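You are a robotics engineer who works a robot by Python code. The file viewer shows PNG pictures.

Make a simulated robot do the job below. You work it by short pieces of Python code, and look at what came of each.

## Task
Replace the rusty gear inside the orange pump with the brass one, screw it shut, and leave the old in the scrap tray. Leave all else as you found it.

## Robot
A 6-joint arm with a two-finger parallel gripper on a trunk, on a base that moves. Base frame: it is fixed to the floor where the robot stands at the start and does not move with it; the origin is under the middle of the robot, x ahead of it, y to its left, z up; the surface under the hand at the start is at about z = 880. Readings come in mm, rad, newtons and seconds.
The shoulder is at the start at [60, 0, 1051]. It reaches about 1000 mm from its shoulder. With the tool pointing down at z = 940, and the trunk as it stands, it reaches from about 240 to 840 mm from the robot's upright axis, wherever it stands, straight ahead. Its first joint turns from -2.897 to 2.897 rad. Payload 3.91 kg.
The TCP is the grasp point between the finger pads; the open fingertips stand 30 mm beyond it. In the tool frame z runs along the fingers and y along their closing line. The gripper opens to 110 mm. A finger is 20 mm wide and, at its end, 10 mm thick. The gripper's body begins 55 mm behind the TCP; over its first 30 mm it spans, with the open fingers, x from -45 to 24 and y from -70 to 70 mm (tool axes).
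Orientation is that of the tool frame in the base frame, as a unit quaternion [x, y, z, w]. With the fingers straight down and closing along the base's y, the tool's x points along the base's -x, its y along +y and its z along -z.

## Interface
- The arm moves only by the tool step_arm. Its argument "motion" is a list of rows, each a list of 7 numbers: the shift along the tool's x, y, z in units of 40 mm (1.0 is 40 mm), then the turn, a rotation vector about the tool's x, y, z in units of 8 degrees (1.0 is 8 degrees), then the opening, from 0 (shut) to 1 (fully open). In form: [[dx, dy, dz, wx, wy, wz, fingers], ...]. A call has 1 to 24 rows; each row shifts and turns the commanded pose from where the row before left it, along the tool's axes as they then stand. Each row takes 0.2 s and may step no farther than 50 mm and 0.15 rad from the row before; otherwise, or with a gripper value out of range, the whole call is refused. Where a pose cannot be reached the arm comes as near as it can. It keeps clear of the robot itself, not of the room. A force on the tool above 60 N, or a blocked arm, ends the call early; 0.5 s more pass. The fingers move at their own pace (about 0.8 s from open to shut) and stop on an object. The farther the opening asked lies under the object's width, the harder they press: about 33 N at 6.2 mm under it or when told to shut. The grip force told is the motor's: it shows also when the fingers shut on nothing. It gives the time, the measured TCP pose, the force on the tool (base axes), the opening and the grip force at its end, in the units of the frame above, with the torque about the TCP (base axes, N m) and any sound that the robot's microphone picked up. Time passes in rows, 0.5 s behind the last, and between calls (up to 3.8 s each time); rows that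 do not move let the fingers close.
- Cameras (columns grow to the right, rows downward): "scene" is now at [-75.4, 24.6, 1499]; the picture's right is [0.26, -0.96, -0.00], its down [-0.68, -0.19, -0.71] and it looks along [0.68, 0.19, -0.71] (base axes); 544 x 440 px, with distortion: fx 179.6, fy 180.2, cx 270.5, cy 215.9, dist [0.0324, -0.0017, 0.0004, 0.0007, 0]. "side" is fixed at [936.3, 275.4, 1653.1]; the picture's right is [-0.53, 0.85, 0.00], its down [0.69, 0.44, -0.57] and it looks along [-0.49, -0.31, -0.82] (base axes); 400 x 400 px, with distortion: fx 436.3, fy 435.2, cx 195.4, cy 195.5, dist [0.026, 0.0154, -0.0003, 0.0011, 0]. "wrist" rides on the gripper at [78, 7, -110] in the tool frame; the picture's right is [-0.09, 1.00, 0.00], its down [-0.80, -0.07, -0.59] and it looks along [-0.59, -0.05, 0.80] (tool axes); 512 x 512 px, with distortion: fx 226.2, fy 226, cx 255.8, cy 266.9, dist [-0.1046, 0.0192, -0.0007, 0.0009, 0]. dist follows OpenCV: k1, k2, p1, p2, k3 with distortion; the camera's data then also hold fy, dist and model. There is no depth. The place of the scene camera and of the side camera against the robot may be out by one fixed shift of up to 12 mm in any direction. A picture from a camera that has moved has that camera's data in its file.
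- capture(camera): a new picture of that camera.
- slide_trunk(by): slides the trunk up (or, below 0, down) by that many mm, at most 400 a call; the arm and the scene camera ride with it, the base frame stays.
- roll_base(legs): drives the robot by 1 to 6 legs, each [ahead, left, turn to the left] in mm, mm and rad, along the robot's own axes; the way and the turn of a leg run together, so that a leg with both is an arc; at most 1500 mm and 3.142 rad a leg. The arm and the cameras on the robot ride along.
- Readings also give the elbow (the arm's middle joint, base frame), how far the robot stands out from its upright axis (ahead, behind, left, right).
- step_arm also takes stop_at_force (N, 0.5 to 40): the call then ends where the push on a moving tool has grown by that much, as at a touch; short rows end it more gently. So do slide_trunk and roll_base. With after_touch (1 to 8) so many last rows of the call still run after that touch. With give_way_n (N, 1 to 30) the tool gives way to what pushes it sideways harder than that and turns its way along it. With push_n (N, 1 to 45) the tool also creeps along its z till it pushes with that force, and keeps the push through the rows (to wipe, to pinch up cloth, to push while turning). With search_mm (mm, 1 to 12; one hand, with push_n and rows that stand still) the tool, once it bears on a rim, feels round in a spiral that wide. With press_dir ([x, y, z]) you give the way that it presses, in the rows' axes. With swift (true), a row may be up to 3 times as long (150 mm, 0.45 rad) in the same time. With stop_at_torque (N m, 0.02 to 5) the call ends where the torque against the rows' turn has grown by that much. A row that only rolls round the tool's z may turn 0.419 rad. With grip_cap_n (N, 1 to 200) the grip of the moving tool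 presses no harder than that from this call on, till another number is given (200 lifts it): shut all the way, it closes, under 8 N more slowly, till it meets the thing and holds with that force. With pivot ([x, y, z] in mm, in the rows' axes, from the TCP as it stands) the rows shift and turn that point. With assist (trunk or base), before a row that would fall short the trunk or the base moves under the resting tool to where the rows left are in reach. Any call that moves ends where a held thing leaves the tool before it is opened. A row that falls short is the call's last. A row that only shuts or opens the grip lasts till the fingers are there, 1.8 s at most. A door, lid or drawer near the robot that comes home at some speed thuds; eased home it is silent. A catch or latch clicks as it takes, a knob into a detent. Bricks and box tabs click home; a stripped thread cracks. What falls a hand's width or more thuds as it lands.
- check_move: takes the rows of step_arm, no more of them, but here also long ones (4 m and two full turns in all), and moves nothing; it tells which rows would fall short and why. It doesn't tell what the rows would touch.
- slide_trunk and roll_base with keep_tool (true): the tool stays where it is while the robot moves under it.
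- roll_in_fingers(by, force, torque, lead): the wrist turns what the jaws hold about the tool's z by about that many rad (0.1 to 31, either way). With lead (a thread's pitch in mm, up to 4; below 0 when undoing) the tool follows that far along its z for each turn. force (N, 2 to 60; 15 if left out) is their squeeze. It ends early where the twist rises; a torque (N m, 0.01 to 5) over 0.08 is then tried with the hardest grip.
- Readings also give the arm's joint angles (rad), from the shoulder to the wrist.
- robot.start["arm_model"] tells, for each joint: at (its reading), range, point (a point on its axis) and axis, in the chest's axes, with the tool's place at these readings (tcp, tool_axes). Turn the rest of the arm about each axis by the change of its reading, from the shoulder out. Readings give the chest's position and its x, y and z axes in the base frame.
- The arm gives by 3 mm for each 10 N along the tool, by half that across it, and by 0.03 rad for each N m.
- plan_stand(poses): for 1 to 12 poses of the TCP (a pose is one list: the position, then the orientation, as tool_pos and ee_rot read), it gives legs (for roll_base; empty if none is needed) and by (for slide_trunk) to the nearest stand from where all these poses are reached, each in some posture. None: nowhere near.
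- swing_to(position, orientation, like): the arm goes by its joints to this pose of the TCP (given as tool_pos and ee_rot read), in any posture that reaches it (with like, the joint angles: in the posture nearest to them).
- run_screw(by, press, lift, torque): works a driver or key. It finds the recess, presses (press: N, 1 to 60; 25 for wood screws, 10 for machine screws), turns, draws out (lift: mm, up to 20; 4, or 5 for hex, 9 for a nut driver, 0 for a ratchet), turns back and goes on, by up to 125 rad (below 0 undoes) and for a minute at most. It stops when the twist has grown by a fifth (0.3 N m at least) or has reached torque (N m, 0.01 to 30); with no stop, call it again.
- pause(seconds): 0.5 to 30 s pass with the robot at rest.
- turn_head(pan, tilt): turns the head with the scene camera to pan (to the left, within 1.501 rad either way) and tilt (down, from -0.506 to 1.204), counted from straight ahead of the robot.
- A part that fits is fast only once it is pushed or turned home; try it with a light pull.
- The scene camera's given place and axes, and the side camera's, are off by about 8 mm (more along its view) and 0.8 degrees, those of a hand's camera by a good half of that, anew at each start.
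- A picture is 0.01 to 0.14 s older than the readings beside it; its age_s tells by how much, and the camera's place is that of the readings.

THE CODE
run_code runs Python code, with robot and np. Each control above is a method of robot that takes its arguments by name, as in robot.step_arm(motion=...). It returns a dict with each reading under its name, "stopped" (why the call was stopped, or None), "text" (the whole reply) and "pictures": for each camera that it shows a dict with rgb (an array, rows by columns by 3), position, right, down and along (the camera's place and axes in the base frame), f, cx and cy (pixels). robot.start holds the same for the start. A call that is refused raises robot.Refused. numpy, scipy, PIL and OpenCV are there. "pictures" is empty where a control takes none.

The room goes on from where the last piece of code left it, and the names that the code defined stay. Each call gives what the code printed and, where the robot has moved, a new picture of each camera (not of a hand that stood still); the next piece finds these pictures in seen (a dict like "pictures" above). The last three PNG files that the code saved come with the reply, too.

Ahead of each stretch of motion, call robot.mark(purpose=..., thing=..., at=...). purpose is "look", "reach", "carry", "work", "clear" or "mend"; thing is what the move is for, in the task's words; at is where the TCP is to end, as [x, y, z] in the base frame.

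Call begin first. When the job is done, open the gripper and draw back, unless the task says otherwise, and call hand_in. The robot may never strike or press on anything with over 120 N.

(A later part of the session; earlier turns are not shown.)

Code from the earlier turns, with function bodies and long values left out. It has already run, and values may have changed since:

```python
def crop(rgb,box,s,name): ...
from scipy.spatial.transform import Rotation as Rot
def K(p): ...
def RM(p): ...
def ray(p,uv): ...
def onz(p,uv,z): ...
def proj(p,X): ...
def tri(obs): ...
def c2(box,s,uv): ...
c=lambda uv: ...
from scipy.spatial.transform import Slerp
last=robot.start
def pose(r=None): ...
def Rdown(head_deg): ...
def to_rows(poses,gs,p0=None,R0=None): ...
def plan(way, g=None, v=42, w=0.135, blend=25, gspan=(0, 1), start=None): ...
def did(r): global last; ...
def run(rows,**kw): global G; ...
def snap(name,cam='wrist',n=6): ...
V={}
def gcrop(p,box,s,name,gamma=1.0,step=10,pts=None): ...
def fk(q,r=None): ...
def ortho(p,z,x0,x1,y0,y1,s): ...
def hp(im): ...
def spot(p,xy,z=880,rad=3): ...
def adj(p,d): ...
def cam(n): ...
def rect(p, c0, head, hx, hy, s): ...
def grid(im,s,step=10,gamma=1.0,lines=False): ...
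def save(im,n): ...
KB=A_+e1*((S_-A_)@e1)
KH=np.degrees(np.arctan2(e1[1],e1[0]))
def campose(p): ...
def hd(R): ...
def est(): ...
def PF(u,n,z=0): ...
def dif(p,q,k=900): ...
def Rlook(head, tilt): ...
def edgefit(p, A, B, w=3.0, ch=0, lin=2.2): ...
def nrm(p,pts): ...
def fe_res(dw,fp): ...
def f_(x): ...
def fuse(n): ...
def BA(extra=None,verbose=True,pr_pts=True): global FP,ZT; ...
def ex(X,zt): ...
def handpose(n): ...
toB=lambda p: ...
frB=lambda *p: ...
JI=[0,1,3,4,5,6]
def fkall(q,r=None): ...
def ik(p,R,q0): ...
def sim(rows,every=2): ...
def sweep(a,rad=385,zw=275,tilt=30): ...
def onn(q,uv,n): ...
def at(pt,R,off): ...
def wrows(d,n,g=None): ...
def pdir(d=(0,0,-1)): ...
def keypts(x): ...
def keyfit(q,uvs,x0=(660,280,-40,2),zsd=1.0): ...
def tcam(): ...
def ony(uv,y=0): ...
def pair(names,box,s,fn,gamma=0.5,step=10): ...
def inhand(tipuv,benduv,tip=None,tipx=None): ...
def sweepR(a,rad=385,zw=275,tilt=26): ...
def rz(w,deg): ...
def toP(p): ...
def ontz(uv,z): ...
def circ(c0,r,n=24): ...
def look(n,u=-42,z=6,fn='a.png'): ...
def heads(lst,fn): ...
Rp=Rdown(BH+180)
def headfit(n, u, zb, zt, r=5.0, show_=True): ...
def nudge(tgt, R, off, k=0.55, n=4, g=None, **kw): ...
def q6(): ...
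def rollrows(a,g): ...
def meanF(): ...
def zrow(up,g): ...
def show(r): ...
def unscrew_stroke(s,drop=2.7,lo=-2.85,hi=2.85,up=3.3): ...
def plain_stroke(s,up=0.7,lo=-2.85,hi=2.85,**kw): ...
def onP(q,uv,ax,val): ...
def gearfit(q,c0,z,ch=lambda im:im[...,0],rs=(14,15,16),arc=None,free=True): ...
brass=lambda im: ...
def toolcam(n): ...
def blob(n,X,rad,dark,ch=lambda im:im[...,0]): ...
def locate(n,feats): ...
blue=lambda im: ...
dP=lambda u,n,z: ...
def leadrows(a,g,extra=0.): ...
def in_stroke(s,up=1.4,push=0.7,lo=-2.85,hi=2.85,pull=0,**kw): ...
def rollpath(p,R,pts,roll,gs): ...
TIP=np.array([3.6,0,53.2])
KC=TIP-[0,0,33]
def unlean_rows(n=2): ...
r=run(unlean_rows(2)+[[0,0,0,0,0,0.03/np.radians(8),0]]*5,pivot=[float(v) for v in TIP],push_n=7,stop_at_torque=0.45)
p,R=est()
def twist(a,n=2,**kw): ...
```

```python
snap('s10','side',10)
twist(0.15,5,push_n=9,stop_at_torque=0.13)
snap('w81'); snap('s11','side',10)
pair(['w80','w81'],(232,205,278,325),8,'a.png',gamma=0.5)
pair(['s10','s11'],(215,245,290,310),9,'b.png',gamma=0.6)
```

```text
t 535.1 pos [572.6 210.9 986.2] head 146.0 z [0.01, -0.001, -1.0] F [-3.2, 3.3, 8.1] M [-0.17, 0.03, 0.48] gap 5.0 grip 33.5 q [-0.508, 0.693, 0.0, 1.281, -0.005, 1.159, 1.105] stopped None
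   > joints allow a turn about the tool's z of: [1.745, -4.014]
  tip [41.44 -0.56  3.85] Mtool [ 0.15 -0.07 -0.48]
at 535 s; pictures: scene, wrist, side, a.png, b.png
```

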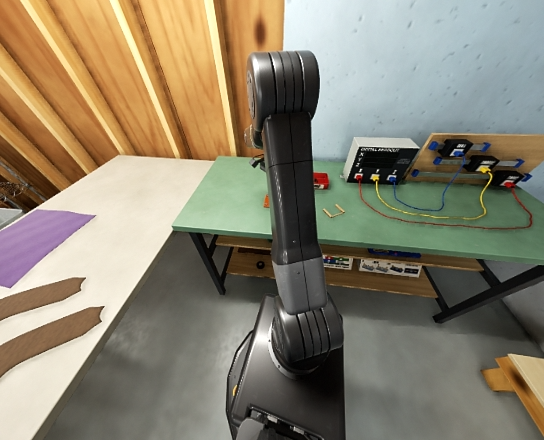

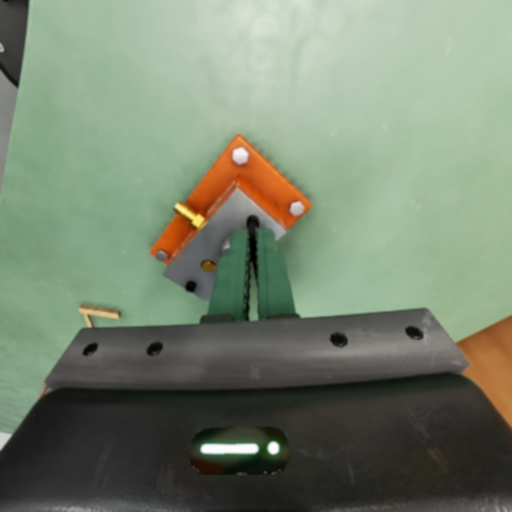

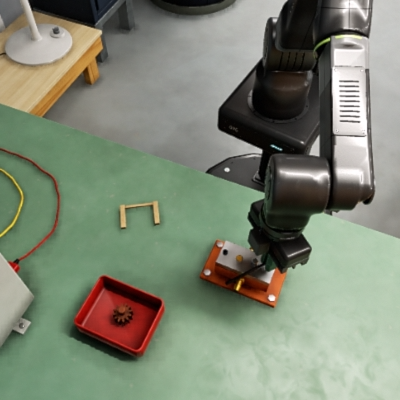

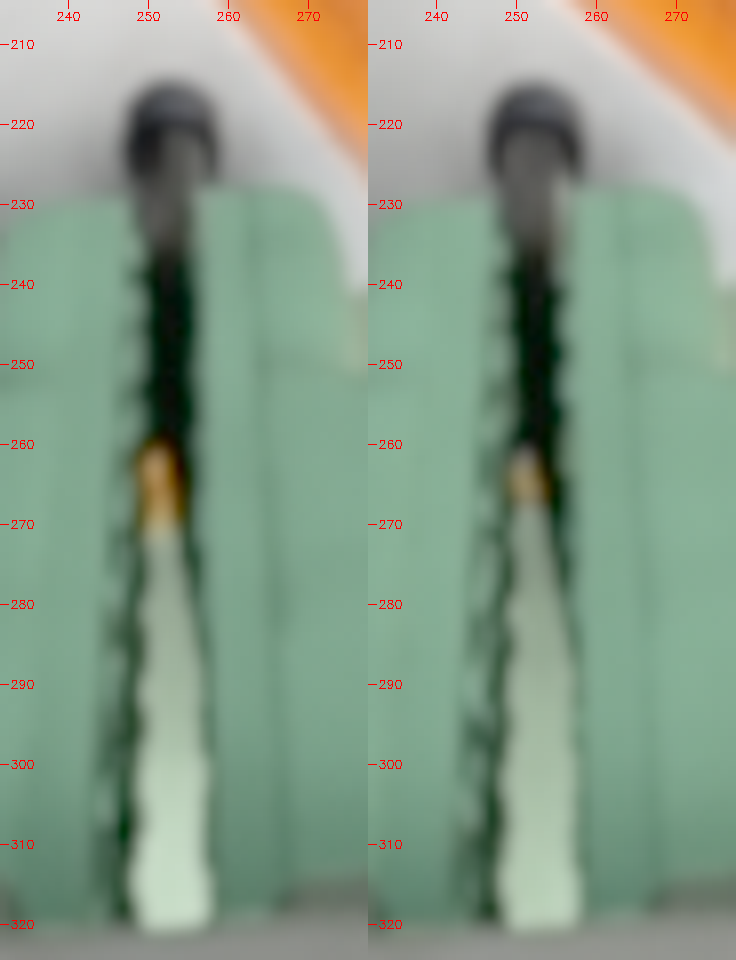

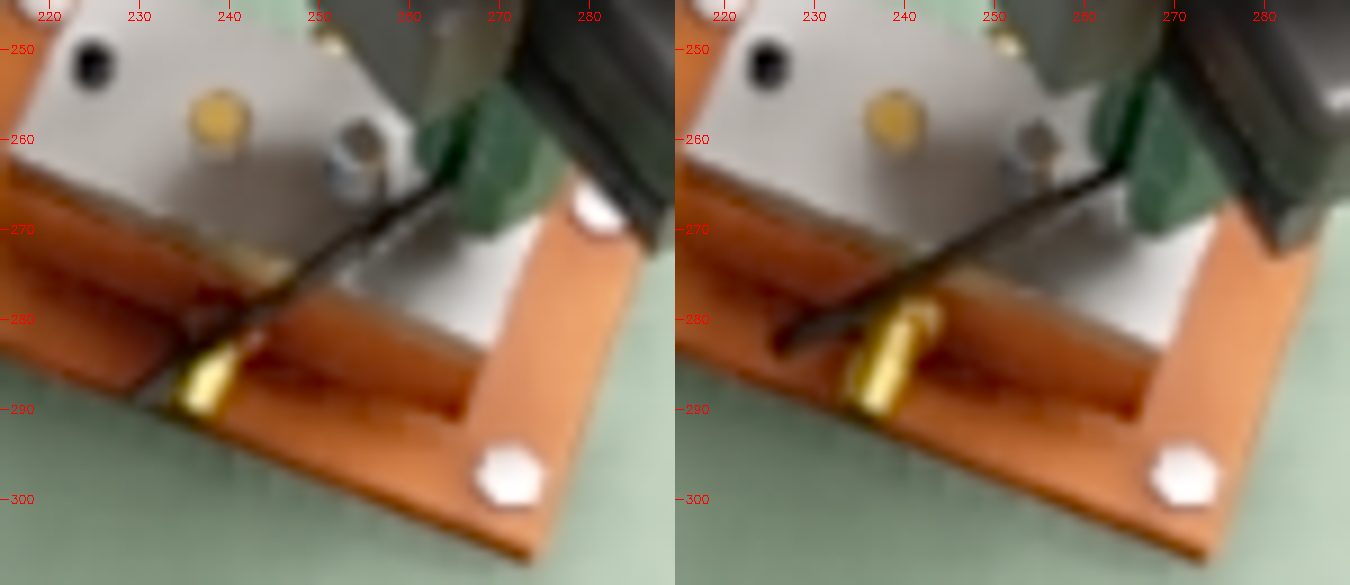

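```python
RA=Rdown(215)
robot.mark(purpose='carry',thing='hex key',at=[float(v) for v in at(PF(-42,0,13),RA,TIP)[0]])
run([[0,0,-1.5/40,0,0,-0.10/np.radians(8),0],[0,0,-3/40,0,0,0,0],[0,0,-6/40,0,0,0,0]],pivot=[float(v) for v in TIP])
p,R=est(); print(toP(p+R.apply(TIP)))
if abs(last['contact_force'][2])<3 and 3.5<last['finger_gap']<5.5:
    way=[at(PF(41.5,0,30),Rdown(152),TIP),at(PF(-42,0,30),Rdown(207),TIP),at(PF(-42,0,14),RA,TIP)]
    run(plan(way,v=14,w=0.14,blend=10,start=(p,R)))
p,R=est(); print(toP(p+R.apply(TIP)))
snap('w82'); pair(['w76','w82'],(232,200,278,300),9,'a.png',gamma=0.45,step=5)
g=V['w82']['rgb'].mean(2); print(g[205:228,252:255].mean(1).round(0))
```

```text
t 536.9 pos [571.8 211.1 991.5] head 150.6 z [0.008, -0.002, -1.0] F [0.2, 0.8, -1.0] M [-0.02, -0.02, -0.01] gap 4.4 grip 33.2 q [-0.508, 0.686, 0.0, 1.274, -0.005, 1.176, 1.023] stopped None
   > joints allow a turn about the tool's z of: [1.92, -4.014]
[41.36  0.14  8.57]
t 539.6 pos [585.4 132.1 998.3] head -145.2 z [0.001, 0.003, -1.0] F [0.1, -0.2, -0.2] M [0.02, 0.03, -0.02] gap 4.4 grip 33.5 q [-0.365, 0.654, 0.0, 1.307, 0.002, 1.176, -0.244] stopped None
   > joints allow a turn about the tool's z of: [3.142, -2.618]
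[-41.73  -0.37  15.8 ]
[210. 208. 202. 179. 130.  70.  30.  30.  35.  29.  19.  16.  19.  30.  42.  50.  51.  52.  51.  50.  50.  49.  48.]
at 540 s; pictures: scene, wrist, side, a.png
```

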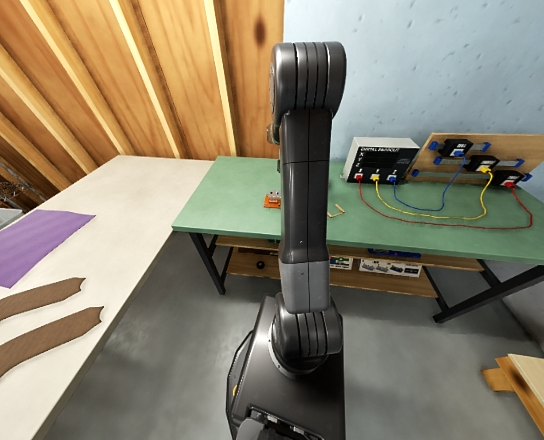

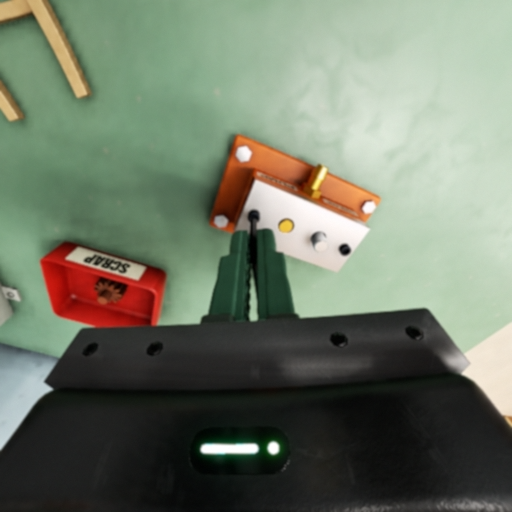

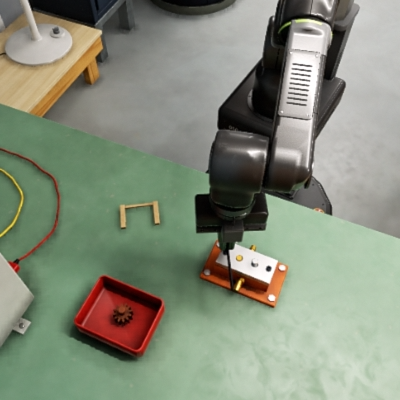

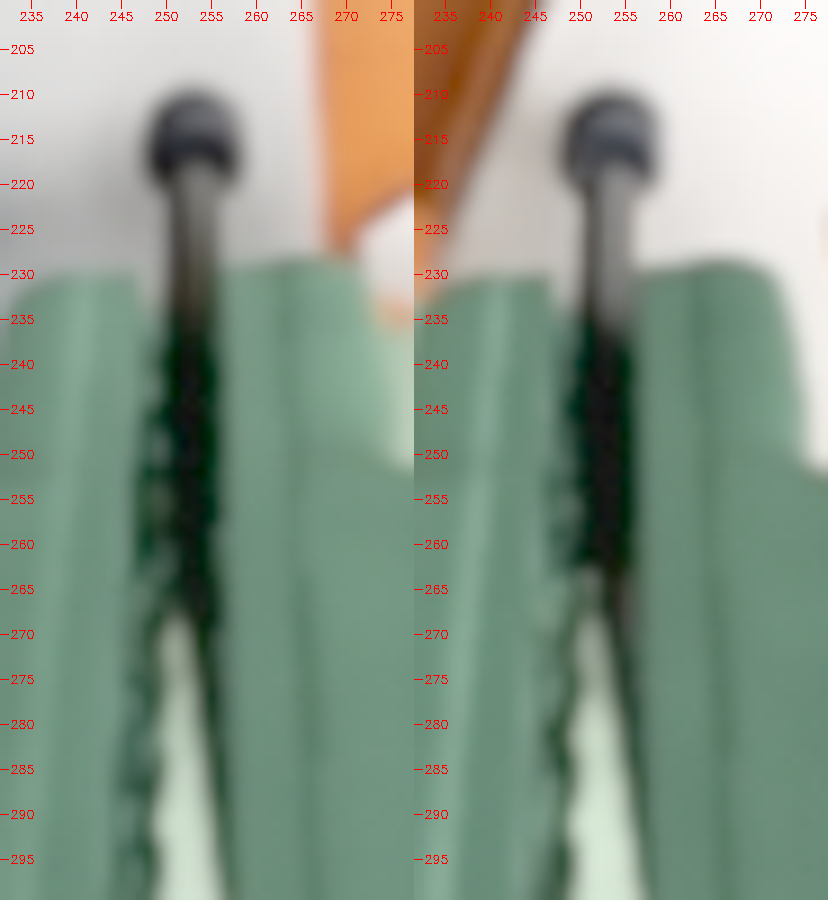

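```python
robot.mark(purpose='work',thing='cover screw',at=[float(v) for v in at(PF(-42,0,3),RA,TIP)[0]])
run([[-0.5/40,0,3/40,0,0,0,0]]*2)
snap('w83'); p,R=est(); print(toP(p+R.apply(TIP)))
r=did(robot.run_screw(by=3.0,press=10,lift=5,torque=0.5))
p,R=est(); print(toP(p+R.apply(TIP)))
snap('w84'); pair(['w83','w84'],(226,190,282,260),10,'a.png',gamma=0.5)
```

```text
t 540.4 pos [586.4 132.4 992.6] head -145.1 z [-0.001, 0.002, -1.0] F [0.2, 1.2, 0.2] M [0.0, 0.03, -0.02] gap 4.4 grip 33.1 q [-0.367, 0.663, 0.0, 1.309, 0.002, 1.166, -0.243] stopped None
   > joints allow a turn about the tool's z of: [3.142, -2.618]
[-41.75  -1.77   9.95]
t 558.8 pos [581.5 130.8 987.8] head 152.9 z [0.074, -0.051, -0.996] F [-1.1, -0.5, 0.3] M [-0.05, -0.01, 0.01] gap 4.6 grip 33.2 q [-0.393, 0.639, 0.0, 1.384, -0.084, 1.07, 0.906] stopped the grip bears no more twist
   > turned: 0.349
   > stopped: the grip bears no more twist
[-42.95  -0.19   5.27]
at 559 s; pictures: scene, wrist, side, a.png
```

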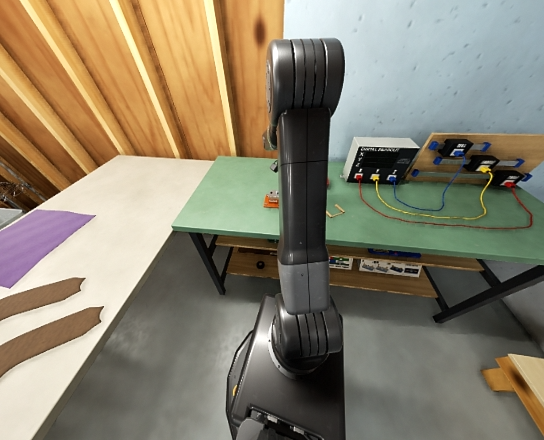

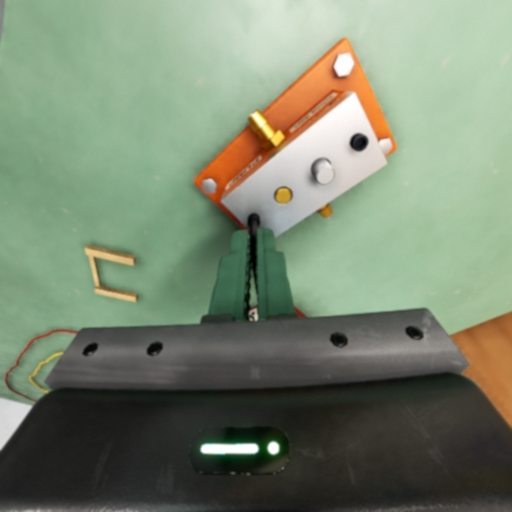

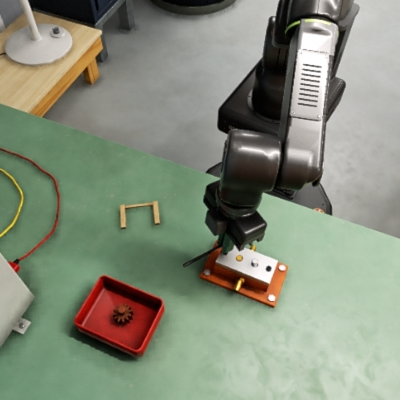

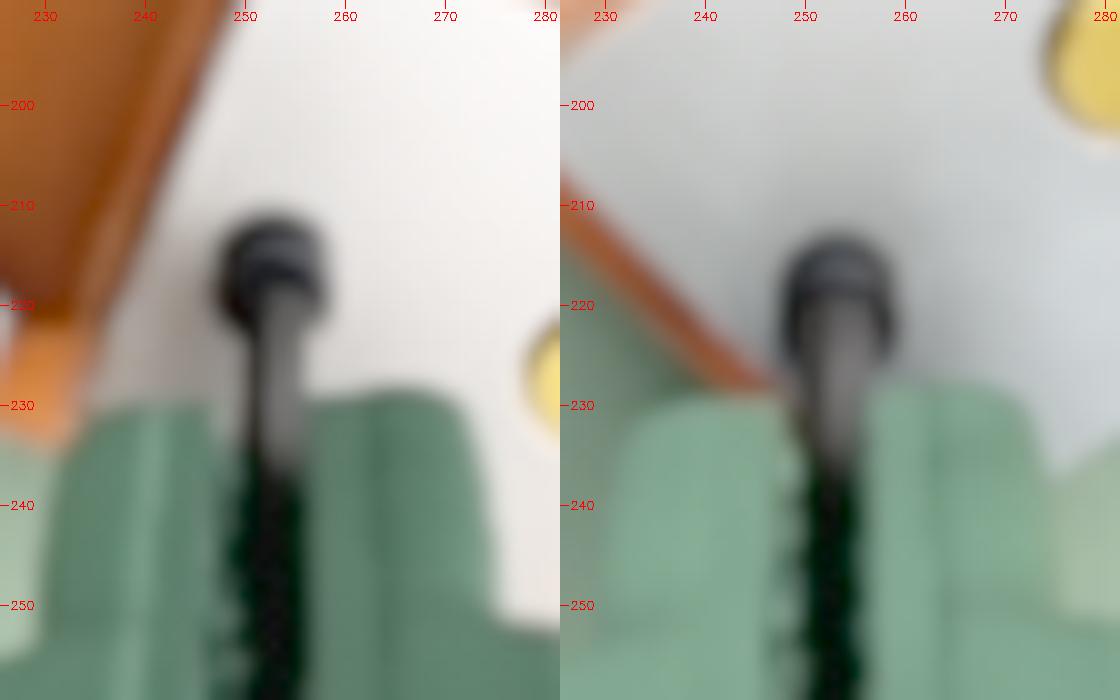

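```python
r=run(unlean_rows(3)+[[0,0,0,0,0,0.03/np.radians(8),0]]*5,pivot=[float(v) for v in TIP],push_n=8,stop_at_torque=0.45)
p,R=est(); print(toP(p+R.apply(TIP)), R.inv().apply(last['moment']))
snap('w85'); pair(['w79','w85'],(226,190,282,280),10,'a.png',gamma=0.5)
```

```text
t 560.8 pos [585.5 126.7 986. ] head 145.1 z [0.0, -0.006, -1.0] F [-1.6, -0.7, 6.0] M [-0.11, -0.07, 0.36] gap 4.7 grip 33.3 q [-0.36, 0.67, 0.0, 1.319, -0.005, 1.152, 0.972] stopped None
   > joints allow a turn about the tool's z of: [1.92, -3.84]
[-42.46  -0.43   3.77] [ 0.05 -0.12 -0.36]
at 561 s; pictures: scene, wrist, side, a.png
```

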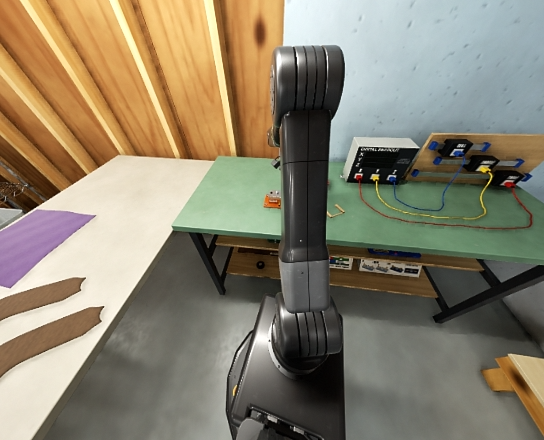

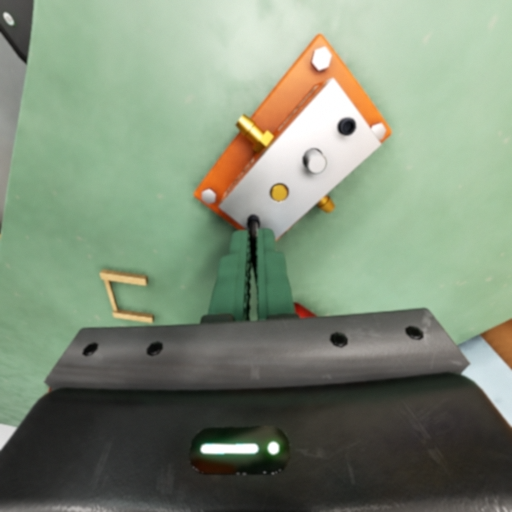

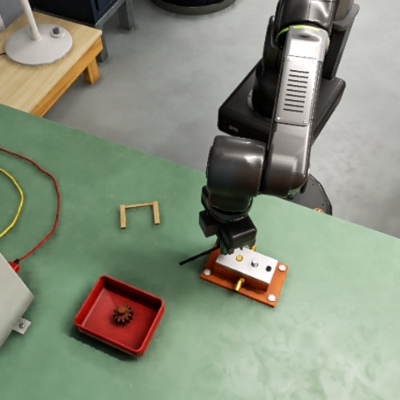

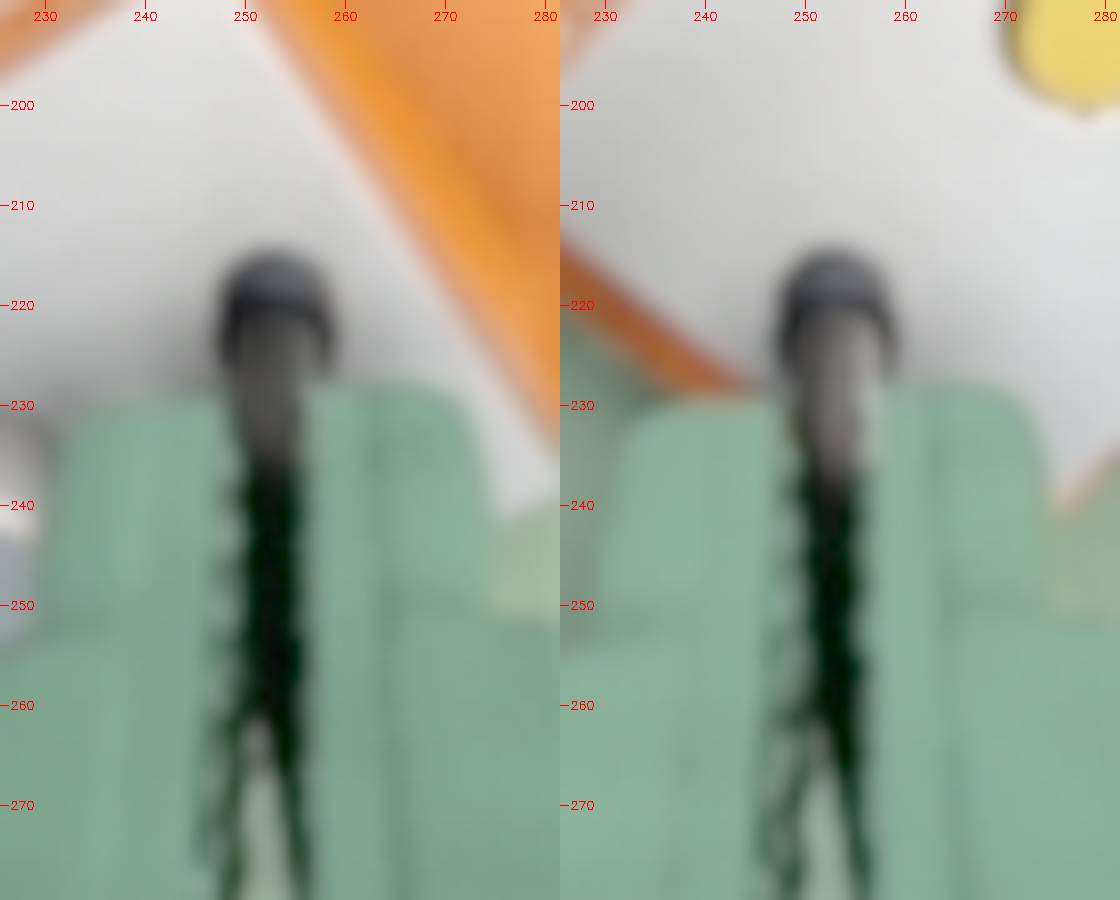

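```python
twist(0.21,7,push_n=9,stop_at_torque=0.17)
snap('w86'); pair(['w81','w86'],(226,190,282,280),10,'a.png',gamma=0.5)
```

```text
t 563.2 pos [584.9 127.2 986.3] head 133.3 z [0.002, -0.001, -1.0] F [-1.3, 1.5, 9.3] M [-0.14, 0.16, 0.51] gap 5.1 grip 33.1 q [-0.358, 0.668, 0.0, 1.323, -0.002, 1.148, 1.173] stopped None
   > joints allow a turn about the tool's z of: [1.745, -4.189]
  tip [-42.27  -1.01   3.32] Mtool [ 0.21  0.01 -0.51]
at 563 s; pictures: scene, wrist, side, a.png
```

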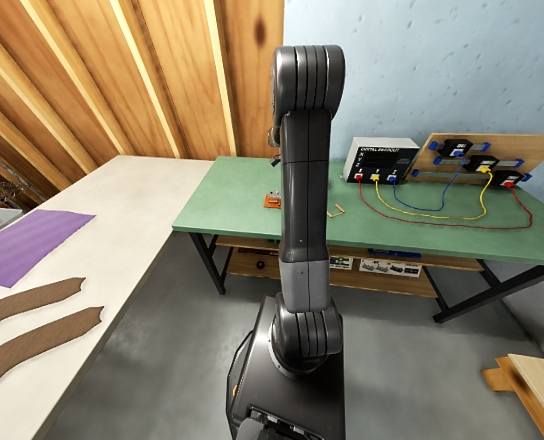

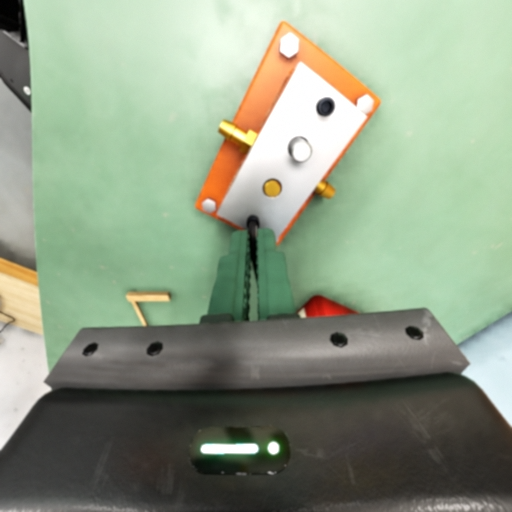

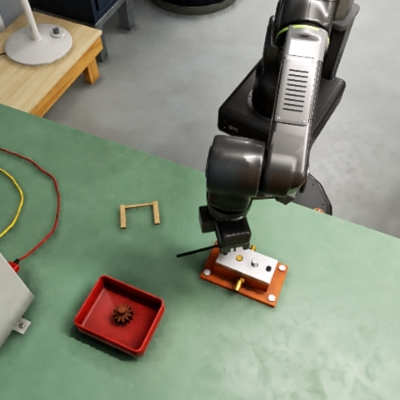

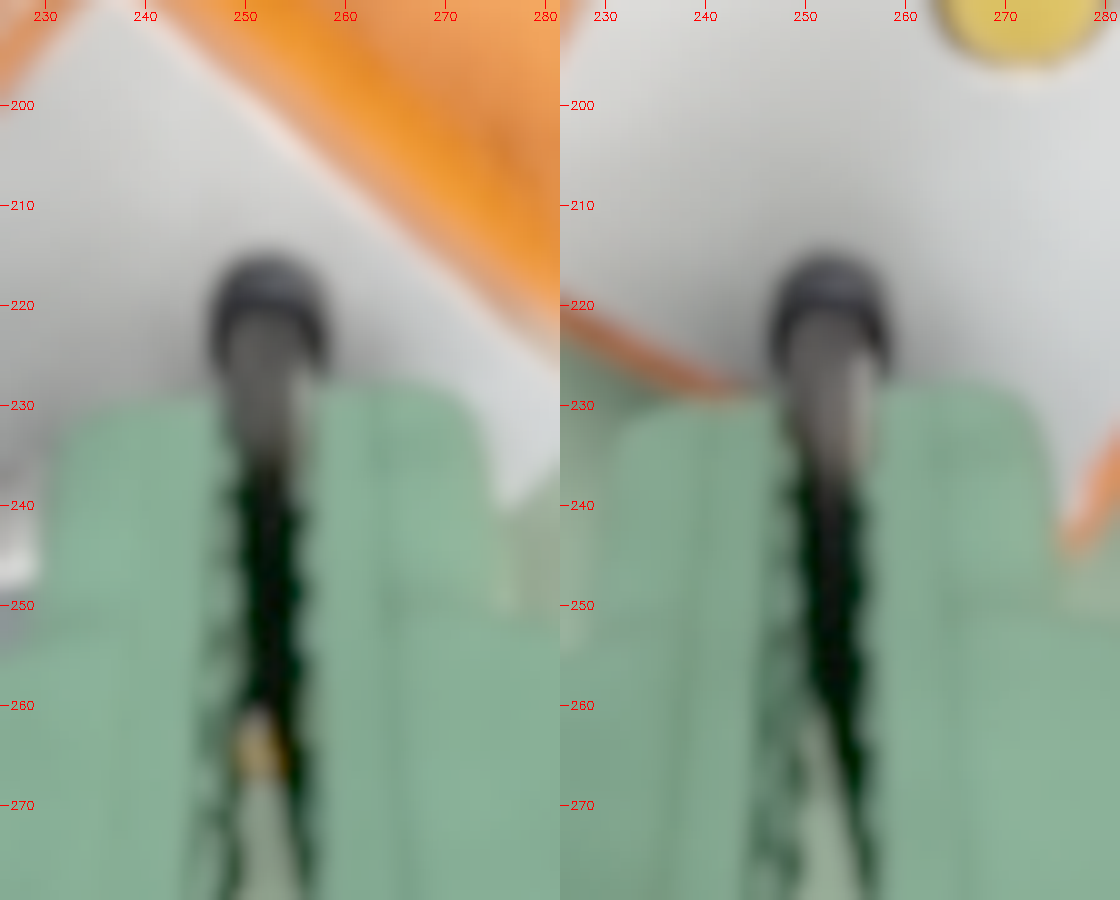

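```python
print(KB,KH)
snap('s12','side',10)
p,R=est()
print('side px of long tip (model)',proj(cam('s12'),p+R.apply(KC+[-91,0,0])))
e1=np.array([np.cos(np.radians(KH+180)),np.sin(np.radians(KH+180)),0]); e2=np.array([np.cos(np.radians(KH+90)),np.sin(np.radians(KH+90)),0]); e3=np.array([0,0,1.])
KB0=np.array([KB[0],KB[1],889.3]); KF=KB0+3.5*e1+1.5*e2
Rflat=Rot.from_matrix(np.c_[-e1,-e3,e2])
def keypose(phi,h1=85):
    A=KF+33*e2; B=KF+h1*e1; ax=(B-A)/np.linalg.norm(B-A)
    Q=Rot.from_rotvec(ax*np.radians(phi))
    if Q.apply(KF-A)[2]<0: Q=Q.inv()
    return at(A+Q.apply(KF-A),Q*Rflat,KC)
pk,Rk=keypose(48)
print(pk,hd(Rk),Rk.as_matrix().round(2))
toK=lambda X:np.array([(X-KB0)@e1,(X-KB0)@e2,X[2]])
for nm,pt in dict(bend=KC,tip=TIP,ltip=KC+[-91,0,0],body=[-45,70,-55],body2=[-45,85,-85],f1=[-10,17,32],f2=[-2,17,32],f3=[10,17,32],fstep=[-10,24,5],cam=[78,7,-110]).items(): print(nm,toK(pk+Rk.apply(pt)))
bars=[KB0+a*e1+b*e2+[0,0,-2.3] for a in(-1.3,9,68,78) for b in(-13,42)]
gcrop(V['s12'],(105,185,245,275),7,'a.png',gamma=0.7,pts=proj(cam('s12'),bars+[p+R.apply(KC+[-91,0,0])]))
way=[(p+[0,0,30],R),at(KF+[10,60,90],Rdown(250),KC),(pk+[0,0,45],Slerp([0,1],Rot.concatenate([Rdown(250),Rk]))(0.85)),(pk+[0,0,14],Rk)]
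rows=plan(way,v=22,w=0.14,blend=20,start=(p,R)); print(len(rows))
sim(rows)
```

```text
[ 590.86 -116.63  890.7 ] -49.88866365353554
side px of long tip (model) [[175.62 252.2 ]]
[ 579.65 -109.23  925.19] -43.233109039623564 [[ 0.7  -0.36  0.62]
 [-0.66 -0.65  0.37]
 [ 0.27 -0.67 -0.69]]
bend [  7.18  10.99 912.16]
tip [  3.5  34.5 889.3]
ltip [ 94.24   0.83 887.69]
body [ 43.25 -96.51 904.35]
body2 [  42.56 -128.27  915.09]
f1 [ 14.3    6.1  888.95]
f2 [  6.65   6.99 891.11]
f3 [ -4.83   8.33 894.33]
fstep [ 15.44 -17.99 902.97]
cam [ -51.34  -78.32 1017.69]
28
1 [-0.35  0.64  1.29 -0.    1.21  1.15] elb [ 270.   35. 1391.] j4 [ 359.   53. 1304.] wr [ 597.   35. 1218.] hand n<668 t<128 z>983 r>526
3 [-0.31  0.63  1.3  -0.    1.21  0.84] elb [ 270.   26. 1392.] j4 [ 359.   41. 1305.] wr [ 595.   12. 1219.] hand n<658 t<92 z>984 r>518
5 [-0.27  0.63  1.31  0.    1.2   0.52] elb [ 270.   17. 1392.] j4 [ 359.   27. 1304.] wr [ 594.  -12. 1217.] hand n<646 t<62 z>982 r>501
7 [-0.22  0.63  1.31  0.    1.2   0.2 ] elb [ 272.    8. 1392.] j4 [ 360.   14. 1303.] wr [ 592.  -35. 1214.] hand n<643 t<37 z>979 r>495
9 [-0.18  0.63  1.31  0.    1.19 -0.12] elb [ 273.   -2. 1391.] j4 [ 362.    0. 1302.] wr [ 591.  -59. 1212.] hand n<641 t<13 z>977 r>493
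11 [-0.13  0.64  1.31  0.    1.19 -0.44] elb [ 275.  -12. 1390.] j4 [ 364.  -13. 1301.] wr [ 589.  -83. 1210.] hand n<642 t<-9 z>975 r>501
13 [-0.09  0.65  1.31  0.    1.19 -0.76] elb [ 278.  -21. 1388.] j4 [ 366.  -27. 1299.] wr [ 588. -107. 1207.] hand n<651 t<-38 z>972 r>521
15 [-0.04  0.66  1.3   0.    1.19 -1.08] elb [ 280.  -32. 1386.] j4 [ 368.  -41. 1297.] wr [ 586. -131. 1205.] hand n<658 t<-71 z>970 r>527
17 [-0.01  0.62  1.38 -0.    1.04 -1.35] elb [ 267.  -36. 1394.] j4 [ 350.  -48. 1301.] wr [ 561. -144. 1199.] hand n<650 t<-93 z>964 r>517
19 [ 0.02  0.57  1.49  0.04  0.82 -1.64] elb [ 247.  -41. 1404.] j4 [ 323.  -54. 1305.] wr [ 523. -156. 1187.] hand n<631 t<-107 z>956 r>498
21 [ 0.08  0.54  1.57  0.2   0.64 -2.04] elb [ 233.  -49. 1409.] j4 [ 304.  -66. 1307.] wr [ 486. -176. 1170.] hand n<612 t<-123 z>949 r>482
23 [ 0.18  0.54  1.6   0.51  0.56 -2.61] elb [ 226.  -64. 1411.] j4 [ 293.  -87. 1307.] wr [ 454. -202. 1149.] hand n<596 t<-137 z>942 r>479
25 [ 0.3   0.57  1.6   0.88  0.61 -3.25] elb [ 229.  -90. 1405.] j4 [ 290. -119. 1299.] wr [ 429. -233. 1121.] hand n<589 t<-150 z>931 r>487
27 [ 0.38  0.65  1.59  1.12  0.69 -3.71] elb [ 248. -118. 1389.] j4 [ 299. -148. 1278.] wr [ 419. -252. 1081.] hand n<589 t<-151 z>905 r>488
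at 563 s; pictures: a.png
```

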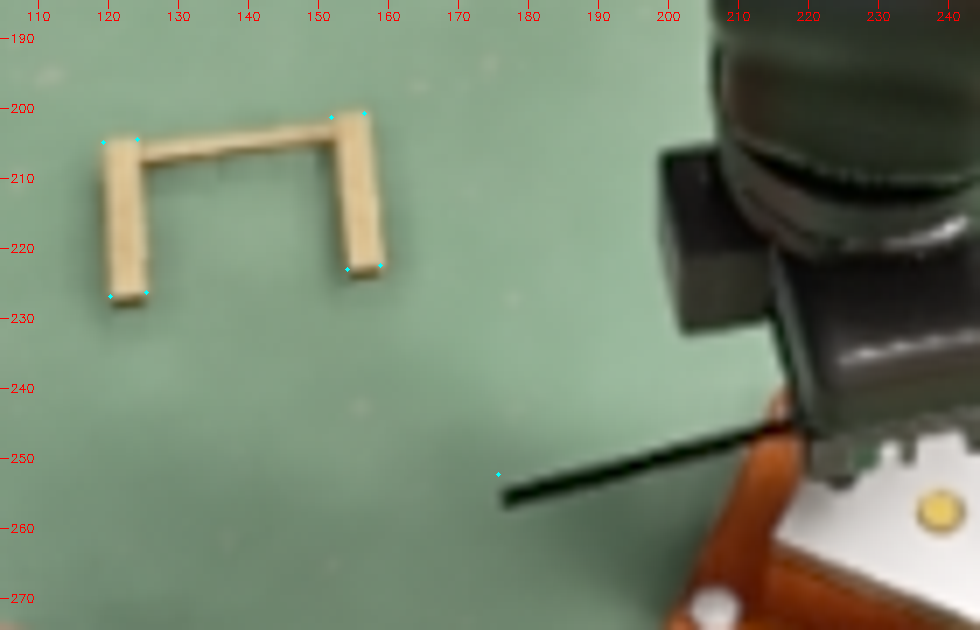

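```python
q0=np.array(last['joint angles']); q1=q0.copy(); q1[JI]=[0.38,0.65,1.59,1.12,0.69,2.57]; q1=ik(pk+[0,0,40],Rk,q1); print(q1)
def Rq(s): 
    M=fkall(q0+(q1-q0)*s)[1]
    return M if isinstance(M,Rot) else Rot.from_matrix(M)
print((Rq(0).inv()*R).magnitude(),(Rq(1).inv()*Rk).magnitude())
def keyway(p):
    a=p+[0,0,25]; b=pk+[0,0,45]
    return [(a,Rq(0.03))]+[(a+(b-a)*s+[0,0,22*np.sin(np.pi*s)],Rq(s)) for s in (0.2,0.4,0.6,0.8)]+[(b,Rq(0.97)),(pk+[0,0,14],Rk)]
rows=plan(keyway(p+[0,0,8]),v=22,w=0.14,blend=20,start=(p,R)); print(len(rows))
sim(rows)
```

```text
[0.37 0.59 0.   1.58 1.06 0.72 2.66]
0.002078308510802535 1.93938811711418e-08
25
1 [-0.34  0.63  1.29  0.03  1.21  1.22] elb [ 269.   33. 1392.] j4 [ 358.   50. 1305.] wr [ 596.   30. 1220.] hand n<669 t<129 z>984 r>524
3 [-0.27  0.61  1.3   0.12  1.21  1.37] elb [ 262.   16. 1397.] j4 [ 354.   27. 1312.] wr [ 589.  -11. 1225.] hand n<666 t<102 z>989 r>517
5 [-0.19  0.59  1.32  0.21  1.18  1.51] elb [ 256.   -0. 1401.] j4 [ 348.    3. 1316.] wr [ 577.  -52. 1223.] hand n<656 t<67 z>990 r>512
7 [-0.11  0.58  1.34  0.3   1.15  1.65] elb [ 251.  -14. 1403.] j4 [ 342.  -18. 1318.] wr [ 564.  -88. 1218.] hand n<652 t<36 z>989 r>505
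9 [-0.04  0.56  1.36  0.39  1.11  1.8 ] elb [ 244.  -27. 1406.] j4 [ 335.  -37. 1319.] wr [ 548. -121. 1211.] hand n<645 t<1 z>988 r>496
11 [0.03 0.55 1.39 0.48 1.07 1.94] elb [ 240.  -40. 1407.] j4 [ 327.  -56. 1318.] wr [ 531. -151. 1201.] hand n<636 t<-33 z>984 r>492
13 [0.09 0.55 1.42 0.56 1.02 2.08] elb [ 235.  -51. 1408.] j4 [ 319.  -72. 1317.] wr [ 511. -177. 1190.] hand n<635 t<-50 z>978 r>490
15 [0.16 0.55 1.46 0.66 0.96 2.22] elb [ 232.  -62. 1408.] j4 [ 311.  -88. 1314.] wr [ 491. -199. 1175.] hand n<627 t<-72 z>971 r>493
17 [0.22 0.55 1.49 0.75 0.9  2.34] elb [ 230.  -73. 1408.] j4 [ 304. -102. 1311.] wr [ 471. -218. 1160.] hand n<613 t<-92 z>963 r>497
19 [0.28 0.56 1.52 0.85 0.84 2.46] elb [ 229.  -85. 1406.] j4 [ 298. -117. 1306.] wr [ 452. -234. 1143.] hand n<597 t<-111 z>953 r>494
21 [0.34 0.58 1.55 0.96 0.78 2.57] elb [ 230.  -99. 1402.] j4 [ 292. -132. 1299.] wr [ 433. -250. 1124.] hand n<588 t<-135 z>942 r>494
23 [0.38 0.63 1.58 1.09 0.71 2.59] elb [ 242. -114. 1393.] j4 [ 296. -145. 1284.] wr [ 421. -253. 1092.] hand n<588 t<-150 z>916 r>489
24 [0.38 0.65 1.59 1.12 0.69 2.57] elb [ 248. -118. 1389.] j4 [ 299. -148. 1278.] wr [ 419. -252. 1081.] hand n<589 t<-151 z>905 r>488
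at 563 s; pictures: none, as the robot has not moved
```

```python
robot.mark(purpose='carry',thing='hex key',at=[float(v) for v in pk])
run([[0,0,-1.5/40,0,0,-0.10/np.radians(8),0],[0,0,-3/40,0,0,0,0],[0,0,-7/40,0,0,0,0]],pivot=[float(v) for v in TIP])
p,R=est(); print(toP(p+R.apply(TIP)))
if abs(last['contact_force'][2])<3 and 3.5<last['finger_gap']<5.5:
    rows=plan(keyway(p),v=24,w=0.145,blend=20,start=(p,R)); print(len(rows))
    c=robot.check_move(motion=rows[:24]); print(c['text'][-200:])
    if 'every row' in c['text']: run(rows)
p,R=est()
for nm,pt in dict(bend=KC,tip=TIP,ltip=KC+[-91,0,0]).items(): print(nm,toK(p+R.apply(pt)))
snap('w87'); snap('s13','side',10); fuse('w87')
gcrop(V['s13'],(95,165,185,245),10,'a.png',gamma=0.7,pts=proj(cam('s13'),bars+[p+R.apply(KC+[-91,0,0]),p+R.apply(TIP)]))
gcrop(V['w87'],(190,170,350,325),6,'b.png',gamma=0.7,pts=proj(cam('w87'),bars+[p+R.apply(TIP)]))
```

```text
t 564.2 pos [586.2 126.1 994.2] head 138.1 z [0.004, 0.005, -1.0] F [-0.5, -0.5, 0.5] M [-0.03, 0.03, 0.02] gap 4.2 grip 33.7 q [-0.356, 0.656, 0.0, 1.318, 0.003, 1.161, 1.087] stopped None
   > joints allow a turn about the tool's z of: [1.92, -4.014]
[-43.53  -1.44  11.38]
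23
every row is in reach
t 569.8 pos [ 578.7 -108.1  939.4] head -43.0 z [0.611, 0.377, -0.696] F [0.3, 0.1, 0.2] M [-0.02, 0.06, 0.01] gap 4.2 grip 33.2 q [0.375, 0.641, 0.0, 1.597, 1.117, 0.691, 2.581] stopped None
   > joints allow a turn about the tool's z of: [0.349, -5.585]
bend [  8.21  10.44 926.07]
tip [  4.74  33.86 903.08]
ltip [ 95.38  -0.1  902.16]
at 570 s; pictures: scene, wrist, side, a.png, b.png
```

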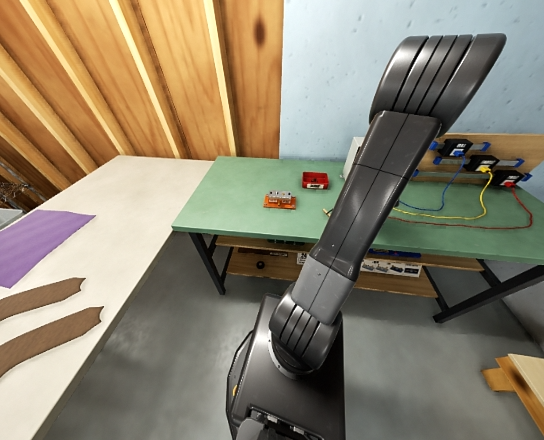

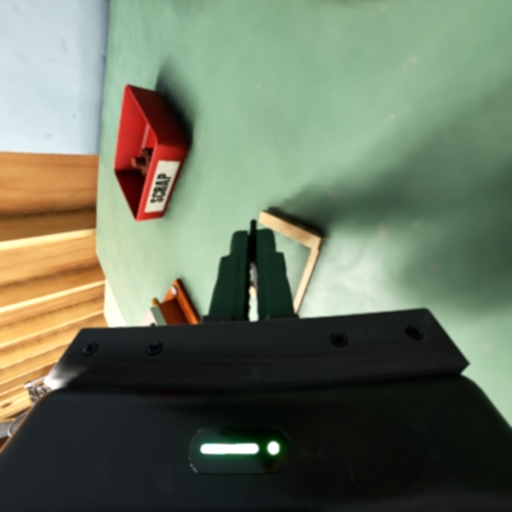

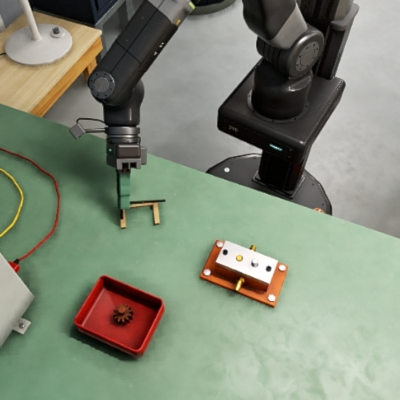

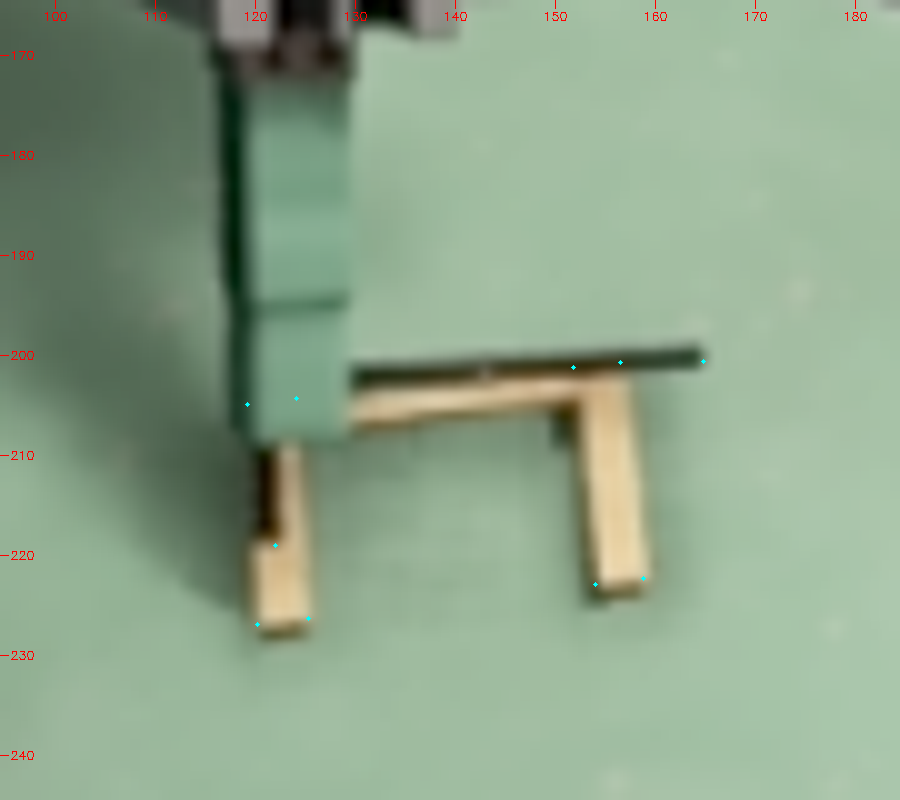

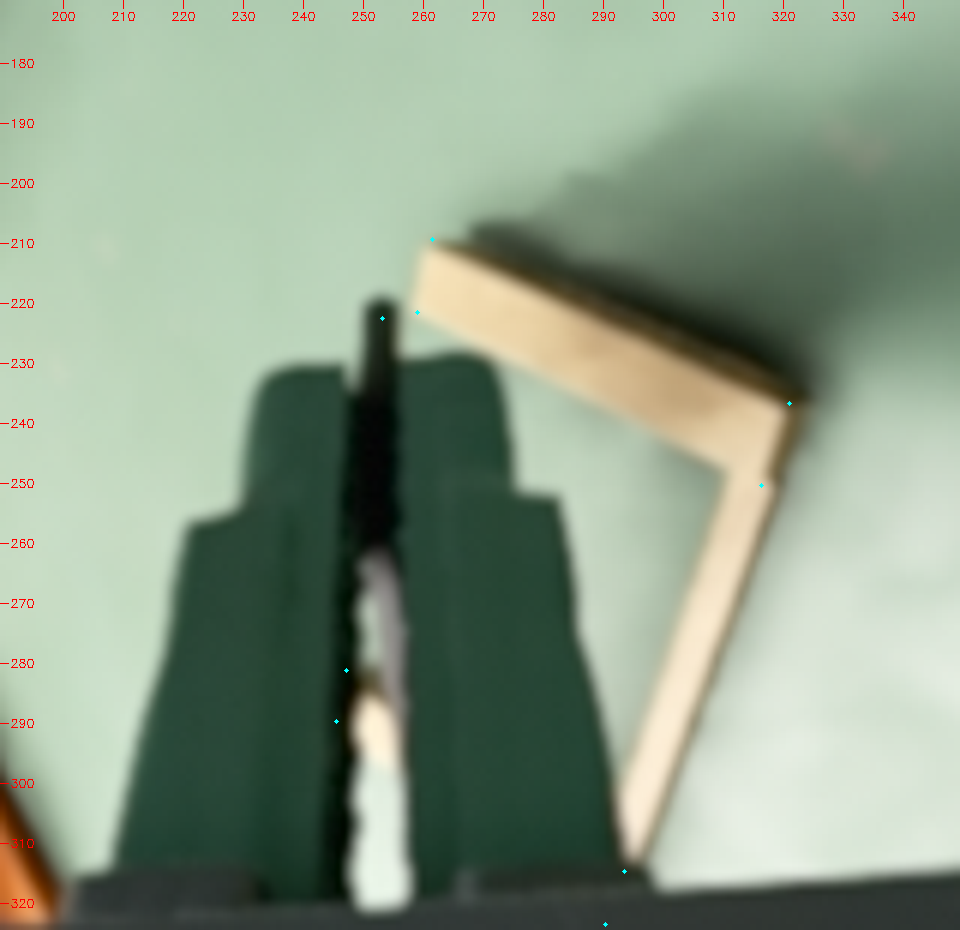

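```python
run(wrows([0,0,-9],2)+wrows([0,0,-8],5),stop_at_force=2.5)
p,R=est()
for nm,pt in dict(bend=KC,tip=TIP,ltip=KC+[-91,0,0],f2=[-2,17,32],f1=[-10,17,32],body=[-45,70,-55]).items(): print(nm,toK(p+R.apply(pt)))
snap('w88'); snap('s14','side',10); fuse('w88')
gcrop(V['s14'],(95,165,185,245),10,'a.png',gamma=0.7,pts=proj(cam('s14'),bars))
gcrop(V['w88'],(190,170,350,325),6,'b.png',gamma=0.7,pts=proj(cam('w88'),bars))
```

```text
t 571.7 pos [ 579.2 -107.6  924.8] head -42.9 z [0.612, 0.375, -0.696] F [0.2, 0.2, -0.5] M [-0.01, -0.01, 0.0] gap 4.2 grip 32.4 q [0.379, 0.672, 0.0, 1.599, 1.152, 0.681, 2.534] stopped stopped in row 7: the force on the tool changed by as much as was asked; the commanded pose now lies on the row's line, as far along as the tool got
   > joints allow a turn about the tool's z of: [0.349, -5.411]
   > stopped in row 7: the force on the tool changed by as much as was asked; the commanded pose now lies on the row's line, as far along as the tool got
bend [  7.99  11.3  911.73]
tip [  4.47  34.71 888.74]
ltip [ 95.11   0.75 887.66]
f2 [  7.53   7.21 890.69]
f1 [ 15.19   6.28 888.57]
body [ 43.73 -96.35 904.56]
at 572 s; pictures: scene, wrist, side, a.png, b.png
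```

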